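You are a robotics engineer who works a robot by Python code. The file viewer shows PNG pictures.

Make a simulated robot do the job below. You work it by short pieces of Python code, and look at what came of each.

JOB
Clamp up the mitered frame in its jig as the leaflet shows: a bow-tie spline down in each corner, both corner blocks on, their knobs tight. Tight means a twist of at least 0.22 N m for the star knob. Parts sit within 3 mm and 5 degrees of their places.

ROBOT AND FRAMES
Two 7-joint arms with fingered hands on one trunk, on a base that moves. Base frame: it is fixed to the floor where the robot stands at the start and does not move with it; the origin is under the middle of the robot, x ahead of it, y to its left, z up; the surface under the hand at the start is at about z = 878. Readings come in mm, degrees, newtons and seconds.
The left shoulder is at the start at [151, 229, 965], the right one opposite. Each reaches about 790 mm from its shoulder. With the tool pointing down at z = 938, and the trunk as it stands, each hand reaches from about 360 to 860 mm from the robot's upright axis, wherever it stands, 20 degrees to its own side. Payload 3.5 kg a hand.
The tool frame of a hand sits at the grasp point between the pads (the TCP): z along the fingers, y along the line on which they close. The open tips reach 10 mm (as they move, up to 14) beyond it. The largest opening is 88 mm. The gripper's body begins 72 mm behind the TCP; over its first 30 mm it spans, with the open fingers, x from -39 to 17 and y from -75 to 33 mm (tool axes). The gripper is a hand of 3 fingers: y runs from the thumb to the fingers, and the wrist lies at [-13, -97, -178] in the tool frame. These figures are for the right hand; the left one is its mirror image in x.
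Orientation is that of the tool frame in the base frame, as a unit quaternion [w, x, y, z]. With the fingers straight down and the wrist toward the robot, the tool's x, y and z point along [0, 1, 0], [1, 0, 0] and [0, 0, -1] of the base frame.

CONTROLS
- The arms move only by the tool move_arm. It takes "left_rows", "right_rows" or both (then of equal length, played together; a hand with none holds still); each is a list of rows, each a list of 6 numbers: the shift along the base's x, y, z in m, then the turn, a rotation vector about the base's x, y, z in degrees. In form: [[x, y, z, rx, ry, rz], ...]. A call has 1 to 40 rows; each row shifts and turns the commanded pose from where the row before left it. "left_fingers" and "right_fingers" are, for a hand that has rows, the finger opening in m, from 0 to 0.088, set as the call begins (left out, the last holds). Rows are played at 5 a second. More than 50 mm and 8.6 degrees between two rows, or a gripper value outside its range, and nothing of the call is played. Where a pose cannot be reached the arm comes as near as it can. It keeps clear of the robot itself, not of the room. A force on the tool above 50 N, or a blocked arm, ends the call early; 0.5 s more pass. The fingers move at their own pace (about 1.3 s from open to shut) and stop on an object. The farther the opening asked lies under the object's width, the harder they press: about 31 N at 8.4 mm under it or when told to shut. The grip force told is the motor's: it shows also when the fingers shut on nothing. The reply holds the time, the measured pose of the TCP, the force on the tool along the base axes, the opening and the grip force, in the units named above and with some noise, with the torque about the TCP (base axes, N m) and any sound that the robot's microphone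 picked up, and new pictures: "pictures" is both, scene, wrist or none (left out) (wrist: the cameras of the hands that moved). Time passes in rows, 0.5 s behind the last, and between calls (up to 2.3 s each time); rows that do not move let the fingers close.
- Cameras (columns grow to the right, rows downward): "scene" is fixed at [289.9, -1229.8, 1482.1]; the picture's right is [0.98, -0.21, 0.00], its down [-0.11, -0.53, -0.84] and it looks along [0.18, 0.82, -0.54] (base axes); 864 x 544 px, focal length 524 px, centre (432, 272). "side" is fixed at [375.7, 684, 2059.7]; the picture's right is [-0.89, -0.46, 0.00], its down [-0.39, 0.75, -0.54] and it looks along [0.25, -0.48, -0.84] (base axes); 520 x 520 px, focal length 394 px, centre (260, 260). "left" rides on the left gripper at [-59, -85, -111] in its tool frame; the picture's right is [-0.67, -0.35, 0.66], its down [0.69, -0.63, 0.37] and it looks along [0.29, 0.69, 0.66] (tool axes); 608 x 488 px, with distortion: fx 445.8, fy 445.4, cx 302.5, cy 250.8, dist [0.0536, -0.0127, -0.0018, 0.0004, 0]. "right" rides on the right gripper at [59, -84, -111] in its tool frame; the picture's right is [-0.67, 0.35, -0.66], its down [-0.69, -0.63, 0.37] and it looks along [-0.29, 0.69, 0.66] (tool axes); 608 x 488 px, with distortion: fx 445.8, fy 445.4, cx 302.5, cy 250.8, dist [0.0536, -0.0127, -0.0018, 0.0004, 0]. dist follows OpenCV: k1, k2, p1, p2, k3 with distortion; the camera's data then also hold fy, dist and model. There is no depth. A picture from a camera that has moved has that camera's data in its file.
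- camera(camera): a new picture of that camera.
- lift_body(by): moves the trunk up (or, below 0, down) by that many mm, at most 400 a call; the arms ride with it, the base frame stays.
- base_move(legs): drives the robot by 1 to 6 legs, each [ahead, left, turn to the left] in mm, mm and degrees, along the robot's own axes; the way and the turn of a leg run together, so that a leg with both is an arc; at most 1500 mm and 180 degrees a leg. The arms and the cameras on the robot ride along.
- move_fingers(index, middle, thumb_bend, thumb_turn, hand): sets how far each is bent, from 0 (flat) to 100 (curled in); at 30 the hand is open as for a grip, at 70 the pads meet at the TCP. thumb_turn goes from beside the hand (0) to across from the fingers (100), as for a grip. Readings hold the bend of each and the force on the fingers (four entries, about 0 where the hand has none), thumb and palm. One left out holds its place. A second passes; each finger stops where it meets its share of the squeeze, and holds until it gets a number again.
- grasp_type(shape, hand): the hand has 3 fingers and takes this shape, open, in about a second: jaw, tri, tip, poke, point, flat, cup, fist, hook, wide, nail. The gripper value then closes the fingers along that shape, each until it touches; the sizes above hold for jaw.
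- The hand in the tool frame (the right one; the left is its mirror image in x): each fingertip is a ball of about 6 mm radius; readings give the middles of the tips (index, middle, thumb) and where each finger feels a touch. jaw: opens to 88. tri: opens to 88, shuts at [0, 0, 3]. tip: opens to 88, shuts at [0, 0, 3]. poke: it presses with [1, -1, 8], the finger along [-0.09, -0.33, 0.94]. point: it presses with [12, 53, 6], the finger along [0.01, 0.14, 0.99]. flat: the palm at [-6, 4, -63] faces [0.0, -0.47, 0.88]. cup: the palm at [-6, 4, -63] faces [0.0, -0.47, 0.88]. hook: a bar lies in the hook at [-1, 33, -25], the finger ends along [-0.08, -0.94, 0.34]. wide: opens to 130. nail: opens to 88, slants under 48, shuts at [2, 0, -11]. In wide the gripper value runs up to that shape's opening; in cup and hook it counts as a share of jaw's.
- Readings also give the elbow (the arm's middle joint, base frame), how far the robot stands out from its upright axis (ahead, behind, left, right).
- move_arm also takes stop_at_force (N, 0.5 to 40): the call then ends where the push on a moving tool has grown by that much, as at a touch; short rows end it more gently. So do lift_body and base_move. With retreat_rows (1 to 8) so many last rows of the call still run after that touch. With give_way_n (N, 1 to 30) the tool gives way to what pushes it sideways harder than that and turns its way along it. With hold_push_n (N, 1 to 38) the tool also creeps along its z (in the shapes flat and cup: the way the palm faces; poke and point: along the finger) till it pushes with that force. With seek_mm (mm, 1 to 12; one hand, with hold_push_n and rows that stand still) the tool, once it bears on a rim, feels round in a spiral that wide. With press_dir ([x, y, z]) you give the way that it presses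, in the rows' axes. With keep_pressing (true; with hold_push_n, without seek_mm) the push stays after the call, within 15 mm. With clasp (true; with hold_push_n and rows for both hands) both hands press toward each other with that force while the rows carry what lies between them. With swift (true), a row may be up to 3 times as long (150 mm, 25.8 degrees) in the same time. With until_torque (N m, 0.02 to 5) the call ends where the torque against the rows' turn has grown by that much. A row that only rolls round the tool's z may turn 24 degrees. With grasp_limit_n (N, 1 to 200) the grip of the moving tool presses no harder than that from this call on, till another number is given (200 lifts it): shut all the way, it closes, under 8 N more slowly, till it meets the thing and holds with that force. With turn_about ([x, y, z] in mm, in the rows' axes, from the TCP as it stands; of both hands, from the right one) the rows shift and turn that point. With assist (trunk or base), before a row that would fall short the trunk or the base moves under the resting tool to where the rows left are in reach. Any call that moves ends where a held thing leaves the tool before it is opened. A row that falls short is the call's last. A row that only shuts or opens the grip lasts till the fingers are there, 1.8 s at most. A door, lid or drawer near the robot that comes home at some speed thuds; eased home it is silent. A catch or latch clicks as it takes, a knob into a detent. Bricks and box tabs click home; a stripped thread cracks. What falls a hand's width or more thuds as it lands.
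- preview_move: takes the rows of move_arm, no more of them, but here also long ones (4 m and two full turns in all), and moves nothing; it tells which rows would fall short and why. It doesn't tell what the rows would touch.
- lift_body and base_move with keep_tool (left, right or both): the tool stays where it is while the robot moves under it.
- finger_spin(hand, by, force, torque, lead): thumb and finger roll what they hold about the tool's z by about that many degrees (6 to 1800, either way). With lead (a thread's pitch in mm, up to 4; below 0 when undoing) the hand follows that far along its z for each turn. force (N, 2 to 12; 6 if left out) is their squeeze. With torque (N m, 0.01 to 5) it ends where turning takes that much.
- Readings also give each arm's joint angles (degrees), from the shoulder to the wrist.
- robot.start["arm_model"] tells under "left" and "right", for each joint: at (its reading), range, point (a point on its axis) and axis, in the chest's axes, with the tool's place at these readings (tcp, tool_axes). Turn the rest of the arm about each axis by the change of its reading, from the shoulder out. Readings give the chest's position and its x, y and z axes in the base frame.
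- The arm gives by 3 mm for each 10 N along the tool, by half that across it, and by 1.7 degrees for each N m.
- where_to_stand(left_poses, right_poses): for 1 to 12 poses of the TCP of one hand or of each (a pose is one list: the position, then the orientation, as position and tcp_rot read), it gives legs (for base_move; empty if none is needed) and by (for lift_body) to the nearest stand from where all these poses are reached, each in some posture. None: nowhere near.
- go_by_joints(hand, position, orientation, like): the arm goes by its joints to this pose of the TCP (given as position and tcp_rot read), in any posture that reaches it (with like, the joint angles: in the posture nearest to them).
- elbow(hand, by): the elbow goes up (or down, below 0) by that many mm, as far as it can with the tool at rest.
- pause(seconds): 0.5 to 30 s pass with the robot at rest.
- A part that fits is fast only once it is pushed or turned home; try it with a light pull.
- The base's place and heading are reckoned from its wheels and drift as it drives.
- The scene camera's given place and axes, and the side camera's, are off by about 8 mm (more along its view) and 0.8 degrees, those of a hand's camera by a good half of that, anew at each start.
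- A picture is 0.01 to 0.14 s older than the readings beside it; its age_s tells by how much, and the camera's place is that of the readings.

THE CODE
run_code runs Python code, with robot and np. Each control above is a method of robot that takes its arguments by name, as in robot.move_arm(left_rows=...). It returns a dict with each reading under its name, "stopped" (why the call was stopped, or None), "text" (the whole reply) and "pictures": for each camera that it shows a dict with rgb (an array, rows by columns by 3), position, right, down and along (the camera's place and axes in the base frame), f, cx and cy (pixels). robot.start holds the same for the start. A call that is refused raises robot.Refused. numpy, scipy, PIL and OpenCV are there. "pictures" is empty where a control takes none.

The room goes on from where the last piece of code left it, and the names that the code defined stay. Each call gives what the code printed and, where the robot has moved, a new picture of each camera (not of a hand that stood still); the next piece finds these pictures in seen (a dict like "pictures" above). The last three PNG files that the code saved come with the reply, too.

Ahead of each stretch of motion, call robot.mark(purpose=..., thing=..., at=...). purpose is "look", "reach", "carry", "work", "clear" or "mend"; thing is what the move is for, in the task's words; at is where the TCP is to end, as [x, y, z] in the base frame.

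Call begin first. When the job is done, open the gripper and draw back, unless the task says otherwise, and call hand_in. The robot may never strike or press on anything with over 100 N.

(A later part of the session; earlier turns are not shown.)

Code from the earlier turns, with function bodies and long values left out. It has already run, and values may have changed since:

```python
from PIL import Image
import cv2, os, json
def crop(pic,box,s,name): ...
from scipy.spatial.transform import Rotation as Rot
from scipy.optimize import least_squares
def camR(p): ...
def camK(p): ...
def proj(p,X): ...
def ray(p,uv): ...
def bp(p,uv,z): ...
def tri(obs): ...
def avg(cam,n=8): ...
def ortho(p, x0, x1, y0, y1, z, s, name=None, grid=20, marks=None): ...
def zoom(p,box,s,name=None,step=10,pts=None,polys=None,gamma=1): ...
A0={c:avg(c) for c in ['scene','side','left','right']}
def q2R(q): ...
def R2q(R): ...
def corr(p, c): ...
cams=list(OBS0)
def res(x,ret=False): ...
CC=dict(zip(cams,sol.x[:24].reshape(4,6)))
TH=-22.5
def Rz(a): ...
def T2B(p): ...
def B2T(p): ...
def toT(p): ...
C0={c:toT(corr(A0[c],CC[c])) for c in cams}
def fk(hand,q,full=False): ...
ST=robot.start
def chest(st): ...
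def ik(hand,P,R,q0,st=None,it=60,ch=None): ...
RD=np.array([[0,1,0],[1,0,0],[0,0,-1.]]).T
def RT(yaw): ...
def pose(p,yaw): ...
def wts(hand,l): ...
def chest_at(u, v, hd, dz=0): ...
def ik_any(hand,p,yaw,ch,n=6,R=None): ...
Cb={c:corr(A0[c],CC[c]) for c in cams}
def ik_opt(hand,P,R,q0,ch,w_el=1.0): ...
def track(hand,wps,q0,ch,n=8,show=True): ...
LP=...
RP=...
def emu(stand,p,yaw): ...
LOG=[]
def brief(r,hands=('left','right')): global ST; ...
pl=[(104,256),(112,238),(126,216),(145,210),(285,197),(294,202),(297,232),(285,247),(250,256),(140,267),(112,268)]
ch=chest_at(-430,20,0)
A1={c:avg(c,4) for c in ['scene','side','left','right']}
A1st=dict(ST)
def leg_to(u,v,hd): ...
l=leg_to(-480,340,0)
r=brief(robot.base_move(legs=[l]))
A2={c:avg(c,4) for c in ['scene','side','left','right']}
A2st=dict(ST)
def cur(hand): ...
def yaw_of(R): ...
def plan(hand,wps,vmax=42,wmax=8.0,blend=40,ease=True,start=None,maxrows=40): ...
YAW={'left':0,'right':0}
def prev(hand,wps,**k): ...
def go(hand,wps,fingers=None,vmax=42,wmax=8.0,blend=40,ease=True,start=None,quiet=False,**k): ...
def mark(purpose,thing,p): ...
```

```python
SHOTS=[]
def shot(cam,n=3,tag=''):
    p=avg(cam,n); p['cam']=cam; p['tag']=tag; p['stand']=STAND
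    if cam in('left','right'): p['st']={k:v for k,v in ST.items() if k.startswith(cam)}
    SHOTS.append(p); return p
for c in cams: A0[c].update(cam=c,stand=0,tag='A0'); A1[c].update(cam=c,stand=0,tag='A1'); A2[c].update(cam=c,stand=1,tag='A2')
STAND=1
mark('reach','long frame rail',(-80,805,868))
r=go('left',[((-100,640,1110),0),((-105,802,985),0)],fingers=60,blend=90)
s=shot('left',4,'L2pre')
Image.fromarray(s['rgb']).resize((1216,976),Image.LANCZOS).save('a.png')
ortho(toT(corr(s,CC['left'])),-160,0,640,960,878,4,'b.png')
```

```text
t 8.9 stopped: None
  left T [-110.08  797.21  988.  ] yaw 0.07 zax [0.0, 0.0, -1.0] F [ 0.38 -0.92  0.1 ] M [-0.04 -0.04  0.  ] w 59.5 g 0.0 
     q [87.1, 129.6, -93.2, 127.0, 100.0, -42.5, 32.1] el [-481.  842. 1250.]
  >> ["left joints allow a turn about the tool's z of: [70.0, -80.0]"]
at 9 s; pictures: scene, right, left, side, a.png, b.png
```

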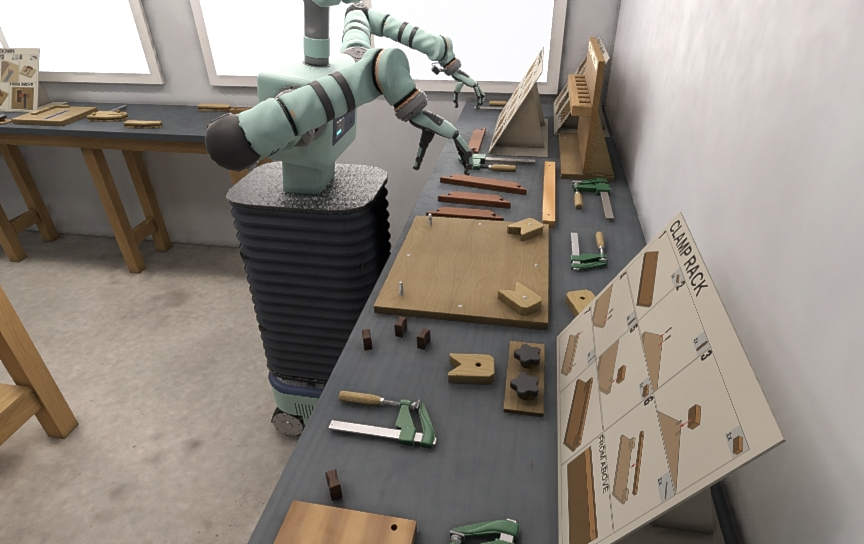

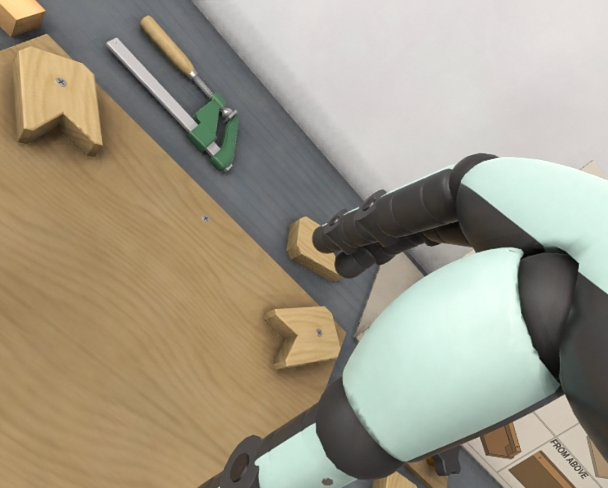

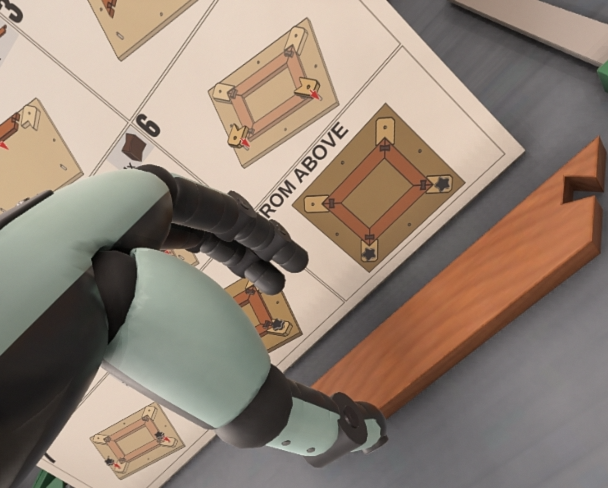

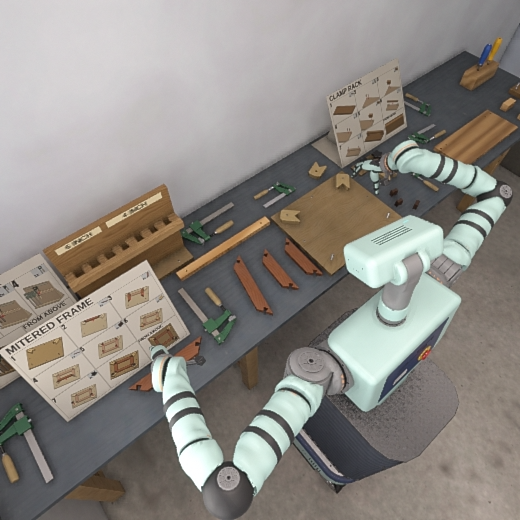

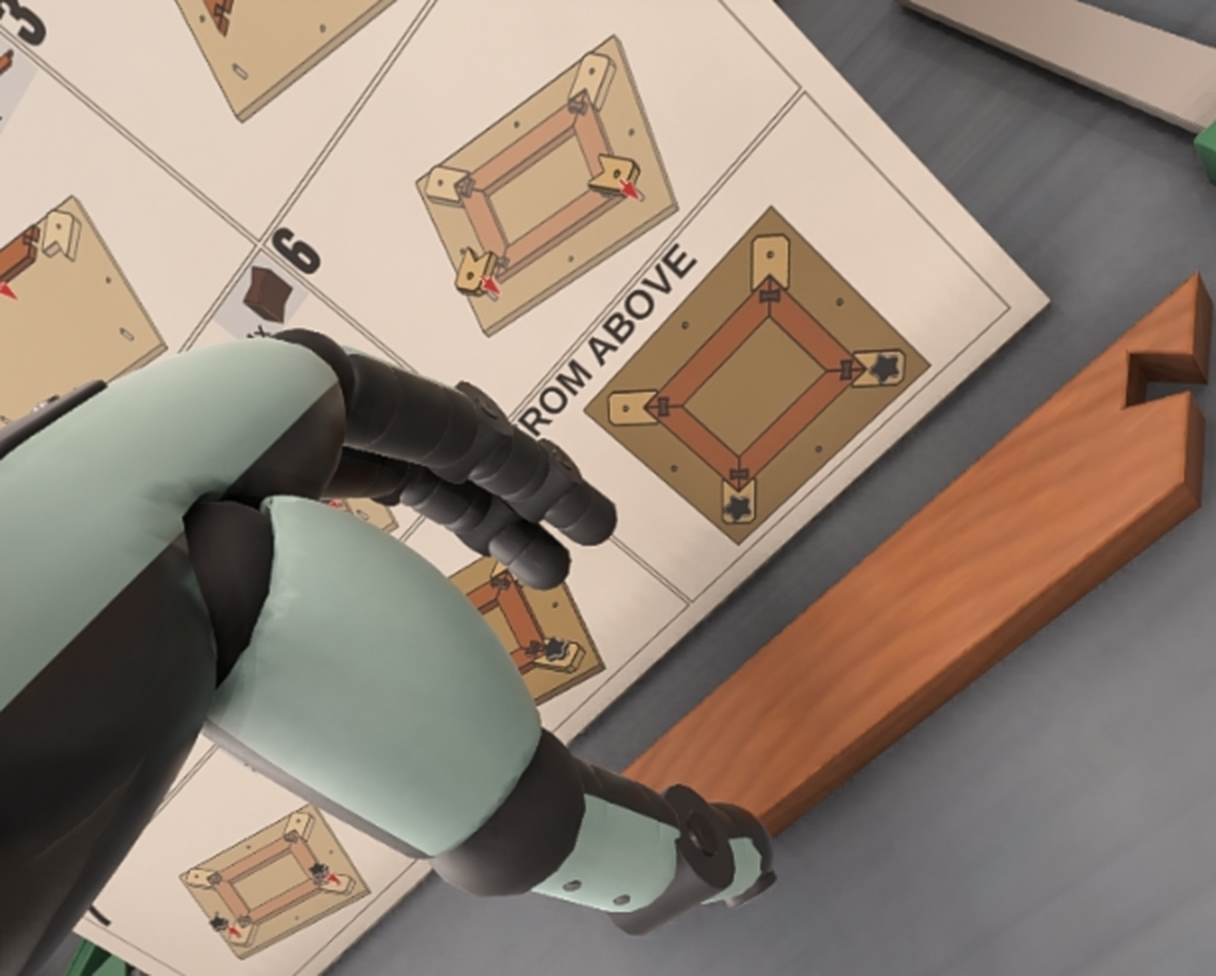

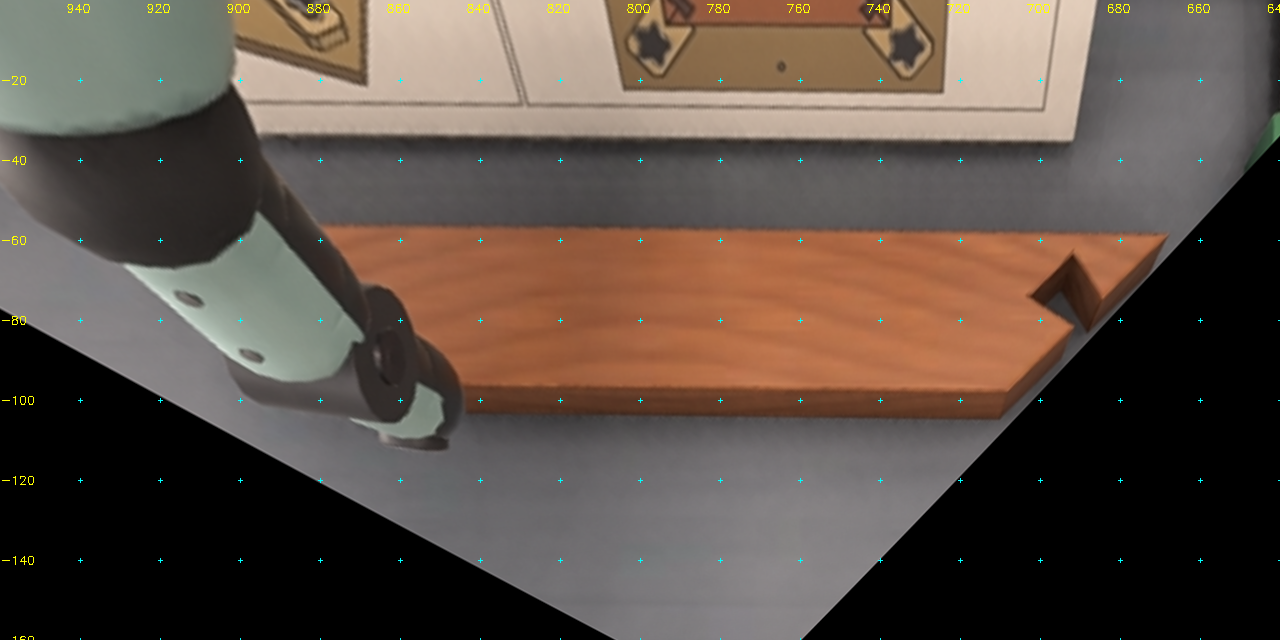

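```python
print(LOG[-1]['text'])
def mount(p,st,h):
    R=q2R(st[h+'_tcp_rot']); return R.T@(p['position']-st[h+'_position']), camR(p)@R
for p,st in[(robot.start['pictures']['left'],robot.start),(A1['left'],A1st),(A2['left'],A2st),(s,ST),(seen['left'],ST)]:
    m=mount(p,st,'left'); print(m[0],np.round(m[1],4).ravel().tolist())
for p,st in[(robot.start['pictures']['right'],robot.start),(A1['right'],A1st),(A2['right'],A2st),(seen['right'],ST)]:
    m=mount(p,st,'right'); print(m[0],np.round(m[1],4).ravel().tolist())
for i in range(4):
    p=robot.camera(camera='left')['pictures']['left']; print(p['position'],p['along'].tolist(),p['age_s'])
zoom(s,(280,90,480,280),6,'a.png',step=20)
```

```text
time: 8.9
left_position: [767.1, 485.5, 988.0]
left_tcp_rot: [0.0, 0.831, 0.556, 0.0]
left_ft_force: [0.0, -1.0, 0.1]
left_torque: [-0.05, -0.02, 0.0]
left_width: 59.5
left_grasp_force: 0.0
left_shape: jaw
left_bend: [43.0, 43.0, 43.0, 99.0]
left_finger forces: [0.1, 0.0, 0.0, 0.1, 0.0, 0.0]
left_fingertips: [[-5.4, 34.6, 4.5], [9.2, 36.3, 3.6], [-0.2, -36.9, 1.7]]
left_joint angles: [87.1, 129.6, -93.2, 127.0, 100.0, -42.5, 32.1]
left_elbow: [441.8, 668.9, 1250.1]
right_position: [496.8, -300.7, 1095.0]
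right_tcp_rot: [-0.002, 0.831, 0.556, 0.0]
right_ft_force: [0.1, 0.2, 0.9]
right_torque: [-0.02, -0.01, 0.02]
right_width: 87.6
right_grasp_force: 0.0
right_shape: jaw
right_bend: [30.0, 30.0, 30.0, 97.0]
right_finger forces: [0.0, 0.0, 0.1, 0.0, 0.0, 0.0]
right_fingertips: [[5.2, 49.9, 1.3], [-9.2, 50.4, 3.3], [0.4, -49.8, 0.6]]
right_joint angles: [10.9, 98.7, 22.3, 122.7, 114.4, -91.2, 67.0]
right_elbow: [131.9, -333.1, 1192.8]
left joints allow a turn about the tool's z of: [70.0, -80.0]
trunk travel left (down, up): [-217.0, 237.0]
robot x, y, heading: [246.4, 200.0, -22.5]
stands out: [488.0, 239.0, 576.0, 604.0]
chest position: [260.4, 193.6, 1139.7]
chest axes: [[0.9134, -0.378, -0.1508], [0.3824, 0.924, -0.0001], [0.1394, -0.0576, 0.9886]]
[ -60.76  -85.46 -112.39] [-0.6694, -0.3467, 0.657, 0.6847, -0.6311, 0.3646, 0.2882, 0.6939, 0.6598]
[ -58.6   -84.32 -112.06] [-0.6689, -0.349, 0.6563, 0.686, -0.6298, 0.3643, 0.2862, 0.6939, 0.6607]
[ -58.83  -84.44 -111.74] [-0.6704, -0.3481, 0.6553, 0.6851, -0.6296, 0.3665, 0.285, 0.6946, 0.6605]
[ -58.84  -81.73 -111.5 ] [-0.6698, -0.3497, 0.6551, 0.6852, -0.6311, 0.3637, 0.2862, 0.6924, 0.6623]
[ -58.84  -81.73 -111.5 ] [-0.6698, -0.3497, 0.6551, 0.6852, -0.6311, 0.3637, 0.2862, 0.6924, 0.6623]
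[  59.36  -85.26 -110.8 ] [-0.6694, 0.3488, -0.6559, -0.6859, -0.6295, 0.3651, -0.2855, 0.6943, 0.6606]
[  60.56  -84.27 -110.46] [-0.6701, 0.3477, -0.6559, -0.6853, -0.6293, 0.3665, -0.2853, 0.695, 0.6599]
[  59.86  -84.42 -111.91] [-0.6698, 0.3477, -0.6561, -0.6848, -0.6308, 0.3648, -0.287, 0.6936, 0.6607]
[  59.57  -84.14 -110.39] [-0.67, 0.3482, -0.6556, -0.6847, -0.631, 0.3647, -0.2867, 0.6933, 0.6612]
[ 669.1  462.3 1099.5] [0.7492, 0.0004, -0.6623] 0.046
[ 669.1  462.3 1099.5] [0.7492, 0.0004, -0.6623] 0.046
[ 669.1  462.3 1099.5] [0.7492, 0.0004, -0.6623] 0.046
[ 669.1  462.3 1099.5] [0.7492, 0.0004, -0.6623] 0.046
at 9 s; pictures: a.png
```

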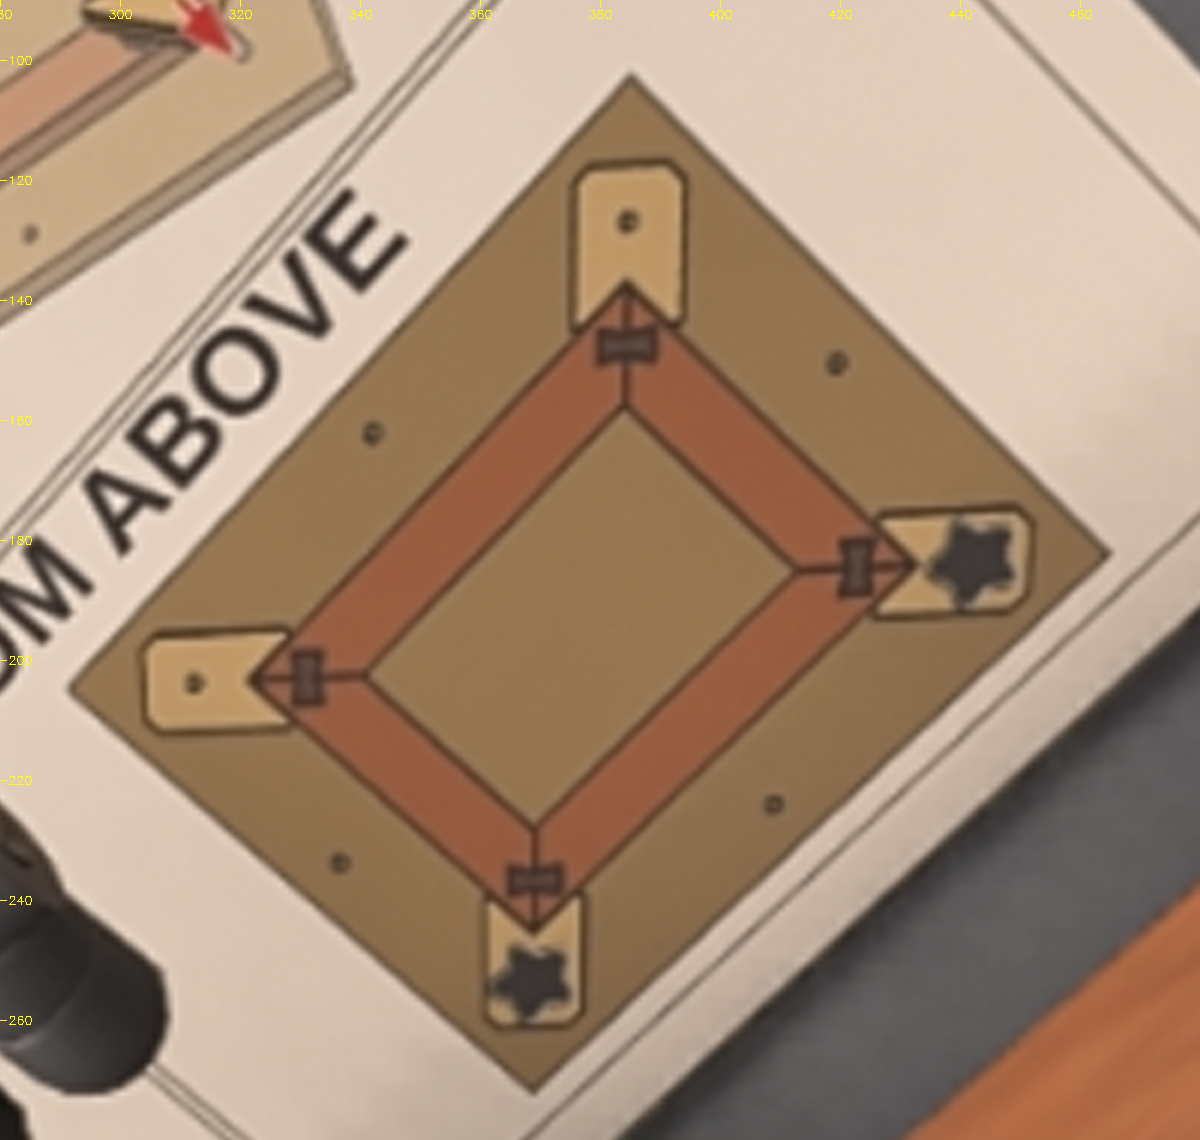

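```python
from scipy.ndimage import map_coordinates, gaussian_filter
MP={'left':np.array([-59.4,-84.4,-111.3]),'right':np.array([59.4,-84.4,-111.3])}
_m=np.array([[-0.6697,0.3483,-0.6559],[-0.6852,-0.6302,0.3651],[-0.2862,0.6939,0.6607]]); u_,_,v_=np.linalg.svd(_m); _m=u_@v_
MR={'right':_m,'left':np.diag([-1,1,1])@_m@np.diag([-1,1,1])}
def tcp_of(p,h):
    R=camR(p).T@MR[h]; return p['position']-R@MP[h],R
def tcpT(p,h):
    P,R=tcp_of(p,h); return B2T(P),Rz(TH).T@R
def cur(hand):
    return tcpT(robot.camera(camera=hand)['pictures'][hand],hand)
DIM=dict(W=40.,h=18.,a=5.5,b=8.,d=13.,s=28.28,LL=260.,LS=200.,
         bw=26.,bb=22.,bn=29.,bf=50.,bc=7.,bh=20., sl=12.,sb=7.,sa=4.7,sh=28.)
def outline(kind,D):
    if kind in('L','S'):
        # local x: toward the outer edge; local y: along the rail; origin at mid width
        L=D['LL' if kind=='L' else 'LS']/2; W=D['W']; t=np.array([W/2,L]); e=np.array([-1,-1])/2**.5; n=np.array([1,-1])/2**.5
        end=[t,t+e*(D['s']-D['a']),t+e*(D['s']-D['b'])+n*D['d'],t+e*(D['s']+D['b'])+n*D['d'],t+e*(D['s']+D['a']),np.array([-W/2,L-W])]
        return np.array(end+[p*[1,-1] for p in end[::-1]]),D['h']
    if kind=='B':
        # local x: toward the notch; origin at the hole
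        w,bb,bn,bf,bc=D['bw'],D['bb'],D['bn'],D['bf'],D['bc']
        half=[(bn,0),(bf,bf-bn),(bf,w),(-bb+bc,w),(-bb,w-bc)]
        return np.array(half+[(x,-y) for x,y in half[:0:-1]]),D['bh']
    if kind=='P':
        # local x: across the waist; y: long way
        return np.array([(D['sa'],0),(D['sb'],D['sl']),(-D['sb'],D['sl']),(-D['sa'],0),(-D['sb'],-D['sl']),(D['sb'],-D['sl'])]),D['sh']
    if kind=='J':
        return np.array([(165,195),(-165,195),(-165,-195),(165,-195.)]),18.
def objR(o):
    R=Rz(o[3])
    if len(o)>4: R=Rot.from_rotvec(np.radians([o[4],o[5],0])).as_matrix()@R
    return R
def verts(kind,o,D=None):
    ol,h=outline(kind,D or DIM); n=len(ol)
    V=np.r_[np.c_[ol,np.full(n,h)],np.c_[ol,np.zeros(n)]]
    return V@objR(o).T+np.array(o[:3],float)
def inpoly(P,ol):
    x,y=P[...,0],P[...,1]; c=np.zeros(x.shape,bool)
    for (x1,y1),(x2,y2) in zip(ol,np.roll(ol,-1,0)):
        if y1!=y2: c^=((y1>y)!=(y2>y))&(x<(x2-x1)*(y-y1)/(y2-y1)+x1)
    return c
def hidden(X,cam,objs):
    hid=np.zeros(len(X),bool); d=cam-X; d/=np.linalg.norm(d,axis=1,keepdims=True)
    S=X[:,None]+d[:,None]*np.r_[0.5,np.arange(1,70,1.5)][None,:,None]
    for kind,o in objs:
        ol,h=outline(kind,DIM); Lc=(S-np.array(o[:3],float))@objR(o)
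        hid|=(inpoly(Lc,ol)&(Lc[...,2]>0.05)&(Lc[...,2]<h-0.05)).any(1)
    return hid
def handmask(p):
    if p['cam'] not in('left','right'): return np.zeros(p['rgb'].shape[:2],bool)
    if 'mask' in p: return p['mask']
    im=cv2.GaussianBlur(p['rgb'],(0,0),1).astype(int); r,g,b=im[...,0],im[...,1],im[...,2]
    m=((g>r+5)&(g>=b)&(g>60))|((im.max(2)<62)&(r<g+8))
    m=cv2.morphologyEx(m.astype(np.uint8),cv2.MORPH_OPEN,np.ones((5,5)))
    m=cv2.morphologyEx(m,cv2.MORPH_CLOSE,np.ones((15,15)))
    n,lab,stt,_=cv2.connectedComponentsWithStats(m)
    m=np.isin(lab,[i for i in range(1,n) if stt[i,4]>4000])
    p['mask']=cv2.dilate(m.astype(np.uint8),np.ones((11,11)))>0
    return p['mask']
def edges(p,cam,kind,o,w=4,others=(),which='tbv',thr=3.0,sp=2.5,skip=None):
    V=verts(kind,o); n=len(V)//2; E=[]
    if 't' in which: E+=[(i,(i+1)%n) for i in range(n)]
    if 'b' in which: E+=[(n+i,n+(i+1)%n) for i in range(n)]
    if 'v' in which: E+=[(i,n+i) for i in range(n)]
    if 'lin' not in p: p['lin']=gaussian_filter(p['rgb'].astype(np.float32),(0.6,0.6,0))
    H,W=p['rgb'].shape[:2]; out=[]; hm=handmask(p)
    for i,j in E:
        if skip and skip(i,j): continue
        a,b=proj(cam,V[[i,j]]); L=np.linalg.norm(b-a)
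        if L<5 or L>3000: continue
        k=int(min(40,max(1,(L-4)/sp))); t=(2.2+(L-4.4)*(np.arange(k)+.5)/k)/L
        X=V[i]+(V[j]-V[i])*t[:,None]; uv=proj(cam,X); tg=proj(cam,X+(V[j]-V[i])*1e-3)-uv; tg/=np.linalg.norm(tg,axis=1,keepdims=True)+1e-12
        nr=np.c_[-tg[:,1],tg[:,0]]
        ok=(uv[:,0]>w+2)&(uv[:,0]<W-w-3)&(uv[:,1]>w+2)&(uv[:,1]<H-w-3)
        ok&=~hidden(X,cam['position'],[(kind,o)]+list(others))
        ok&=~hm[np.clip(uv[:,1].astype(int),0,H-1),np.clip(uv[:,0].astype(int),0,W-1)]
        ss=np.arange(-w-1,w+1.01,.25)
        for m in np.where(ok)[0]:
            Pp=uv[m]+ss[:,None,None]*nr[m]+np.array([-1,0,1])[None,:,None]*tg[m]
            pr=np.stack([map_coordinates(p['lin'][...,c],[Pp[...,1],Pp[...,0]],order=1).mean(1) for c in range(3)],1)
            g=np.linalg.norm(pr[4:]-pr[:-4],axis=1); sg=ss[2:-2]
            pk=[q for q in range(2,len(g)-2) if g[q]>=g[q-1] and g[q]>g[q+1] and g[q]>thr]
            if not pk: continue
            q=max(pk,key=lambda q:g[q]**.7*np.exp(-(sg[q]/w)**2))
            lo,hi=max(0,q-5),min(len(g),q+6); ww=np.maximum(g[lo:hi]-.6*g[q],0)
            out.append((i,j,t[m],*(uv[m]+nr[m]*(ww@sg[lo:hi]/ww.sum())),*nr[m],g[q]))
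    return np.array(out).reshape(-1,8)
def eres(cam,kind,o,e,D=None):
    V=verts(kind,o,D); i=e[:,0].astype(int); j=e[:,1].astype(int)
    return ((proj(cam,V[i]+(V[j]-V[i])*e[:,2:3])-e[:,3:5])*e[:,5:7]).sum(1)
def fit(views,kind,o,free=(0,1,3),dims=(),ws=(6,4,2.5,2),others=(),which='tbv',show=None,skip=None,thr=3.0,prior=None):
    o=np.array(o,float); free=list(free); old=dict(DIM); oi=o.copy()
    for w in ws:
        es=[edges(p,c,kind,o,w,others,which,thr=thr,skip=skip) for p,c in views]
        def f(x):
            oo=o.copy(); oo[free]=x[:len(free)]; D={**DIM,**dict(zip(dims,x[len(free):]))}
            r=[eres(c,kind,oo,e,D) for (p,c),e in zip(views,es)]
            if prior: r.append(np.array([(oo[k]-oi[k])/sg*.3 for k,sg in prior.items()]))
            return np.concatenate(r)
        sl=least_squares(f,np.r_[o[free],[DIM[k] for k in dims]],loss='cauchy',f_scale=max(.35,w/5))
        o[free]=sl.x[:len(free)]; DIM.update(zip(dims,map(float,sl.x[len(free):])))
    print(kind,o,{k:round(DIM[k],2) for k in dims},'n',[len(e) for e in es],'med',round(float(np.median(np.abs(sl.fun))),2))
    if show: draw(views[0][0],views[0][1],[(kind,o)],show,pts=es[0][:,3:5])
    fit.dims={k:DIM[k] for k in dims}; DIM.update(old); fit.es=es
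    return o
def draw(p,cam,objs,name,box=None,pts=None,s=None,gamma=1):
    if box is None:
        uv=np.concatenate([proj(cam,verts(k,o)) for k,o in objs]); H,W=p['rgb'].shape[:2]
        box=(int(max(0,uv[:,0].min()-20)),int(max(0,uv[:,1].min()-20)),int(min(W,uv[:,0].max()+20)),int(min(H,uv[:,1].max()+20)))
    s=s or min(10,1200/(box[2]-box[0]),1000/(box[3]-box[1]))
    im=zoom(p,box,s,None,step=20,gamma=gamma)
    for k,o in objs:
        V=verts(k,o); n=len(V)//2
        for i,j in [(i,(i+1)%n) for i in range(n)]+[(n+i,n+(i+1)%n) for i in range(n)]+[(i,n+i) for i in range(n)]:
            X=V[i]+(V[j]-V[i])*np.linspace(0,1,int(np.linalg.norm(V[j]-V[i])/1.0)+2)[:,None]
            for q in (proj(cam,X[~hidden(X,cam['position'],objs)]).reshape(-1,2)-box[:2])*s:
                if abs(q).max()<1e4: cv2.circle(im,(int(round(q[0])),int(round(q[1]))),0 if s<4 else 1,(0,255,0),-1)
    if pts is not None:
        for q in (pts-box[:2])*s: cv2.circle(im,(int(round(q[0])),int(round(q[1]))),1,(0,200,255),-1)
    if name: Image.fromarray(im).save(name)
    return im
def CT(p): return toT(corr(p,CC[p['cam']]))
print(cur('left'))
o=fit([(s,CT(s))],'L',[-77,799,860,0.4],show='a.png')
o=fit([(s,CT(s))],'L',o,dims=('a','b','d','s','h','W'),show='b.png')
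```

```text
(array([-107.68,  797.79,  988.01]), array([[-0.,  1., -0.],
       [ 1.,  0., -0.],
       [-0., -0., -1.]]))
L [-76.67 797.82 860.    -0.67] {} n [205] med 0.33
L [-76.69 798.07 860.    -0.64] {'a': 5.1, 'b': 7.99, 'd': 13.29, 's': 27.77, 'h': 17.36, 'W': 39.56} n [205] med 0.12
at 9 s; pictures: a.png, b.png
```

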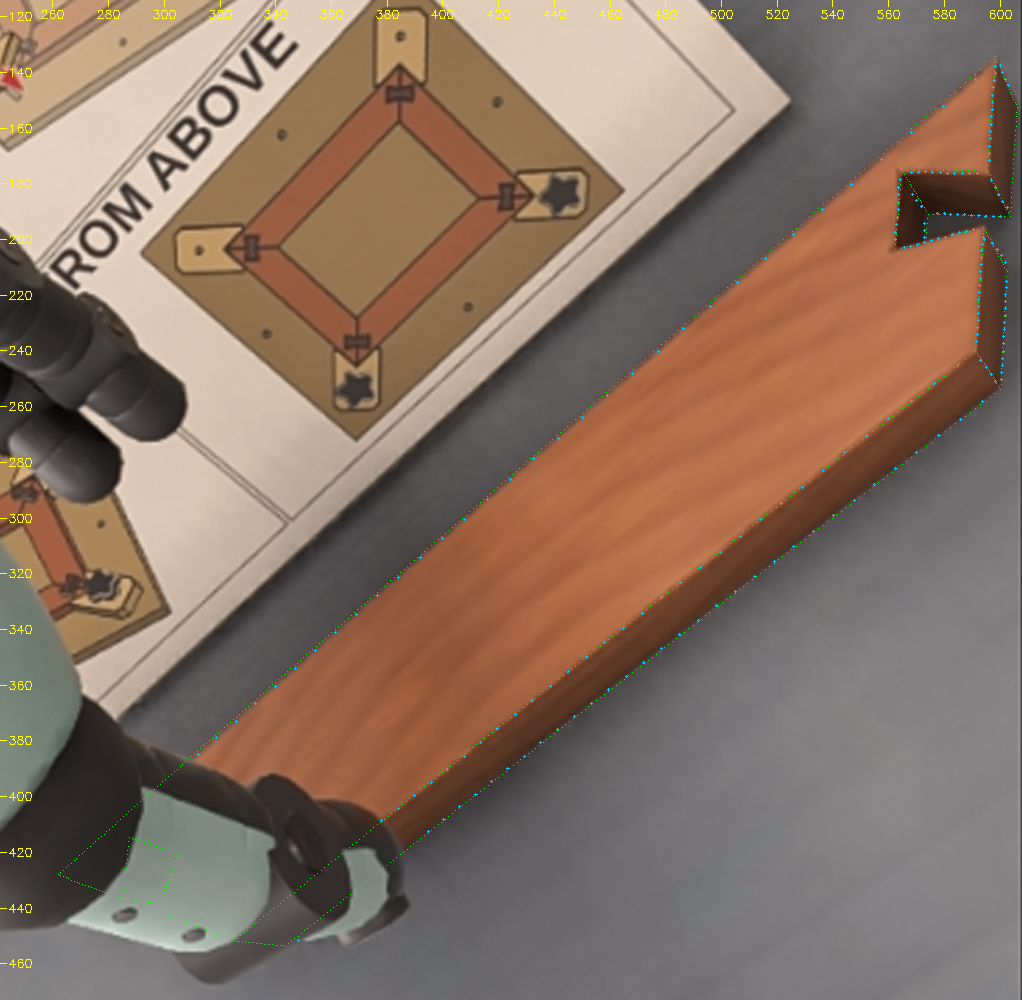

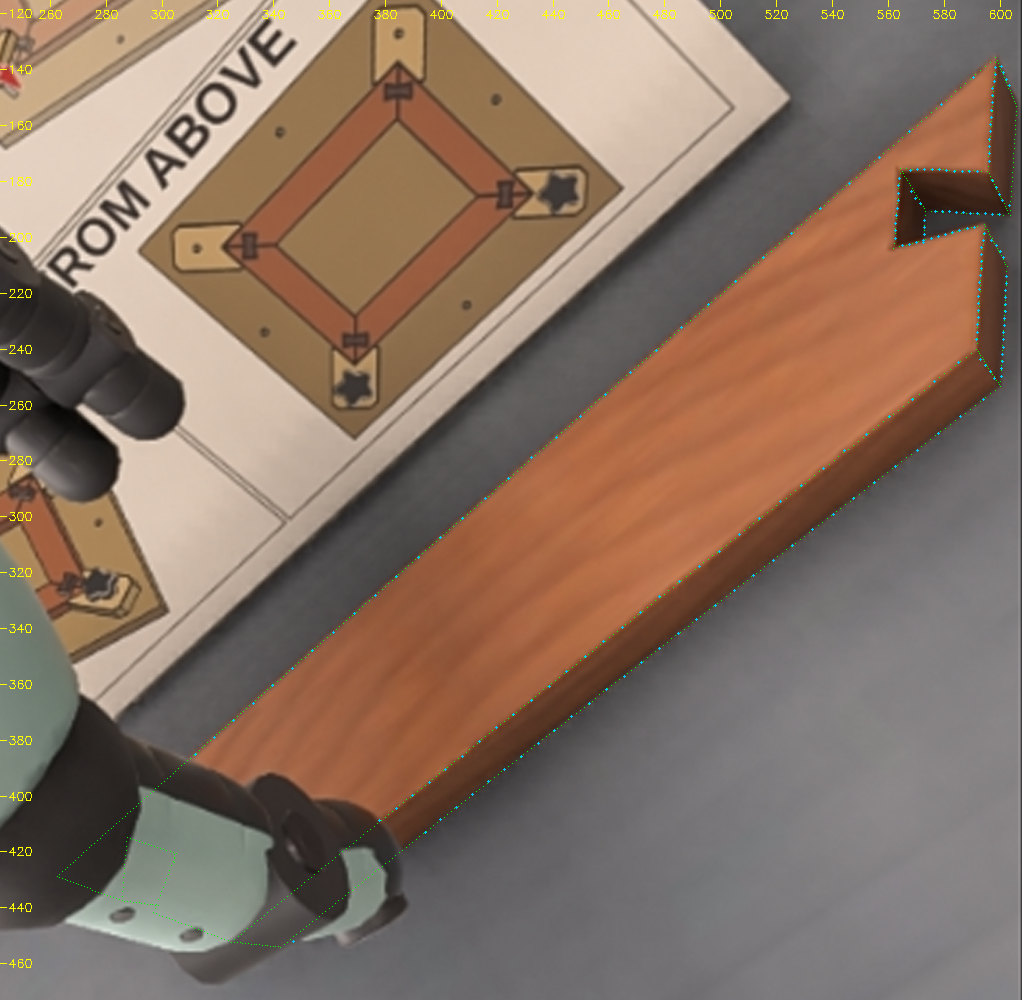

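```python
def tips_overlay(p,st,h,c,box,name,s=6):
    P,R=tcp_of(p,h); X=np.array(st[h+'_fingertips'])@R.T+P
    im=zoom(p,box,s,None,step=20,gamma=0.6)
    for cam,col in[(p,(255,0,0)),(corr(p,c),(0,255,0))]:
        for x in X:
            uv=(proj(cam,x)-box[:2])*s; rad=6*p['f']/np.linalg.norm(x-cam['position'])*s
            cv2.circle(im,(int(uv[0]),int(uv[1])),int(rad),col,1,cv2.LINE_AA); cv2.circle(im,(int(uv[0]),int(uv[1])),2,col,-1)
    Image.fromarray(im).save(name)
tips_overlay(s,ST,'left',CC['left'],(220,200,420,480),'a.png',4)
tips_overlay(A2['left'],A2st,'left',CC['left'],(200,180,340,300),'b.png',7)
tips_overlay(A2['right'],A2st,'right',CC['right'],(270,180,410,300),'c.png',7)
```

```text
at 9 s; pictures: a.png, b.png, c.png
```

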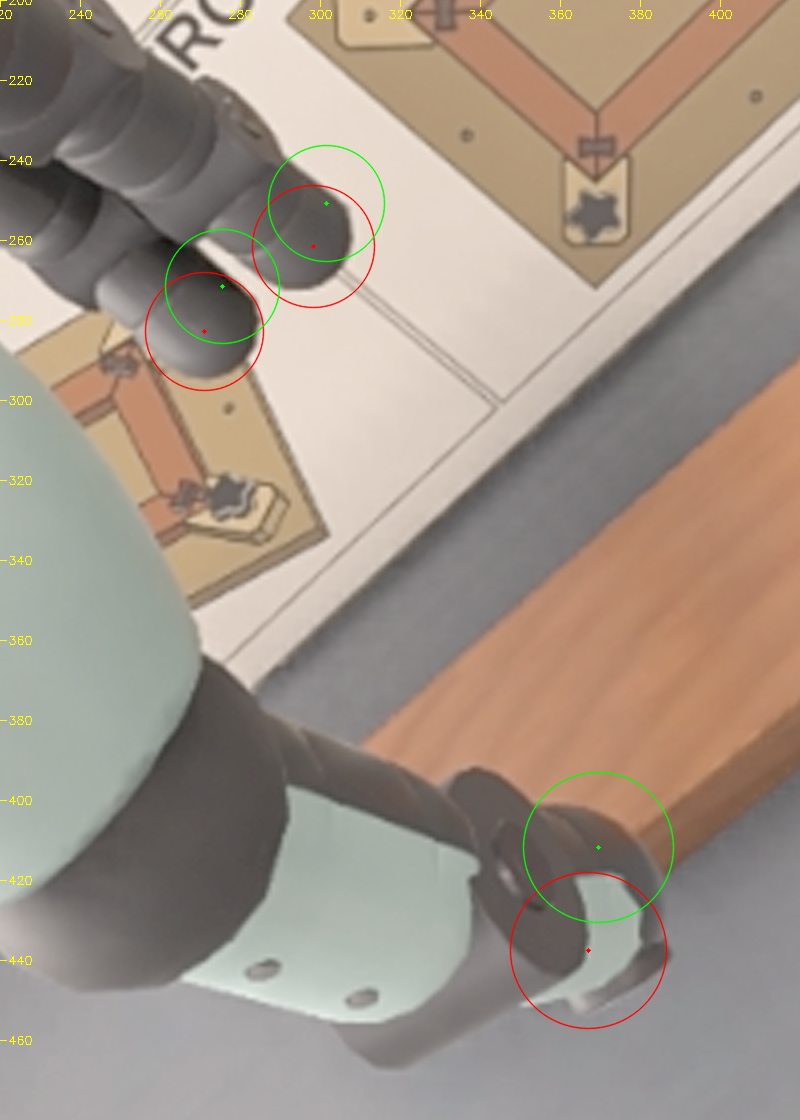

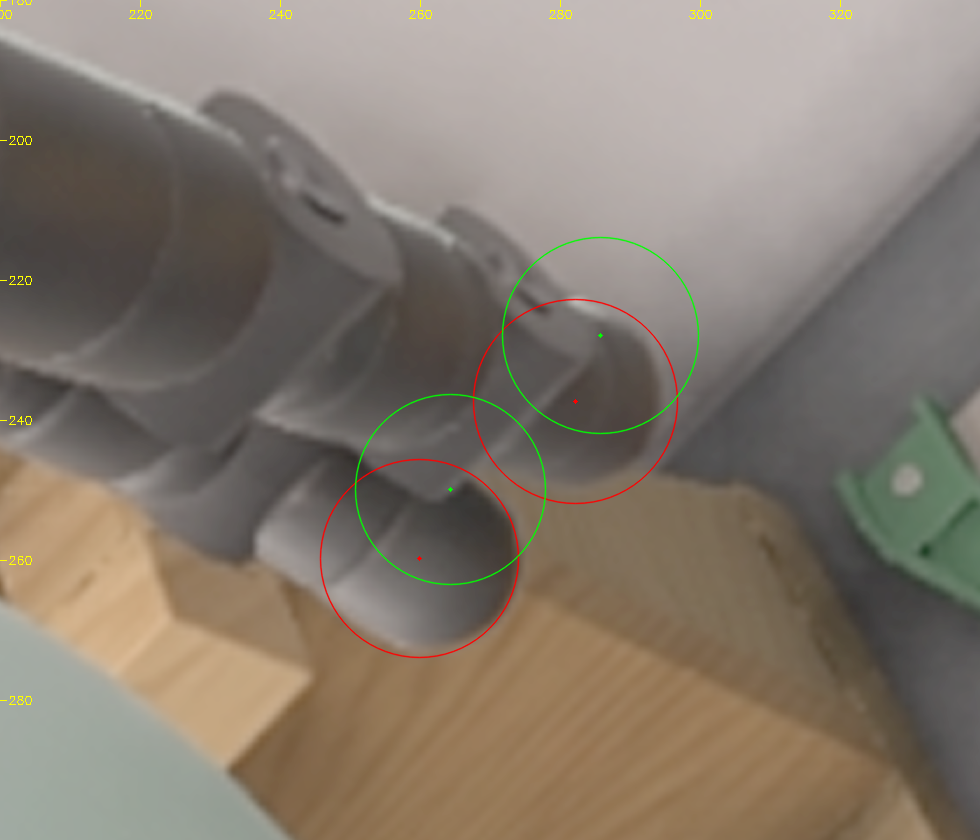

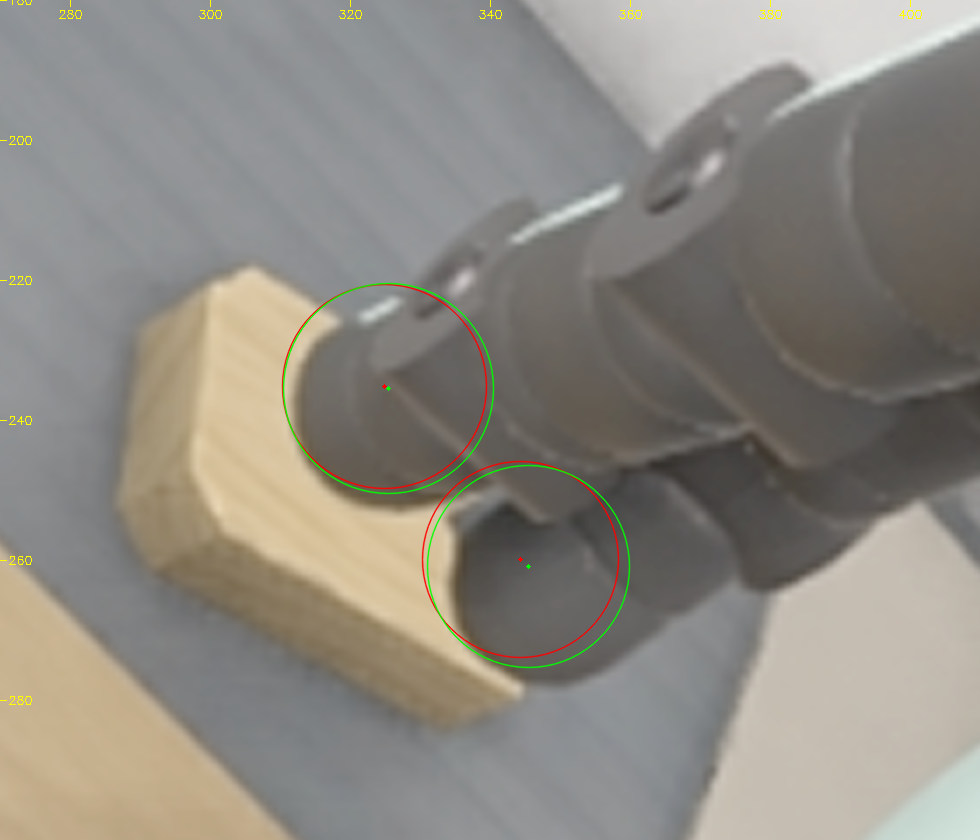

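```python
OBJ={'J':('J',np.array([0,0,860,0.])),'FL':('B',np.array([120,150,878,-135.])),'FR':('B',np.array([120,-150,878,135.])),
 'L2':('L',np.array([-78,803,860,-0.7])),'L1':('L',np.array([-17.5,441,860,-102.3])),'S2':('S',np.array([-31,331.8,860,-94.8])),'S1':('S',np.array([-43.4,233.9,860,-91.1])),
 'B1':('B',np.array([52.5,-327.5,860,-174.])),'B2':('B',np.array([229.7,-109.4,860,-68.]))}
DIM.update(a=5.2,b=8,d=13.2,s=28.28)
o=fit([(A0['right'],CT(A0['right'])),(A0['left'],CT(A0['left'])),(A0['scene'],CT(A0['scene']))],'B',OBJ['FL'][1],dims=('bw','bb','bn','bf','bc','bh'),show='a.png')
DIM.update(fit.dims)
o=fit([(A0['right'],CT(A0['right'])),(A0['scene'],CT(A0['scene']))],'B',OBJ['FR'][1],dims=('bw','bb','bn','bf','bc','bh'),show='b.png')
o=fit([(A0['scene'],CT(A0['scene']))],'B',OBJ['B1'][1],dims=('bw','bb','bn','bf','bc','bh'),show='c.png')
```

```text
B [  62.35   92.88  878.   -135.29] {'bw': 25.97, 'bb': 107.63, 'bn': -54.11, 'bf': -33.51, 'bc': 8.17, 'bh': 19.59} n [130, 91, 36] med 0.23
B [ 158.46 -184.24  878.    136.62] {'bw': 26.28, 'bb': 50.7, 'bn': -9.03, 'bf': 13.15, 'bc': 11.06, 'bh': 14.03} n [38, 35] med 0.47
B [ 998.51 -170.77  860.   -169.56] {'bw': 23.23, 'bb': -855.54, 'bn': 901.83, 'bf': 931.98, 'bc': 10.62, 'bh': 26.14} n [58] med 0.43
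at 9 s; pictures: a.png, b.png, c.png
```

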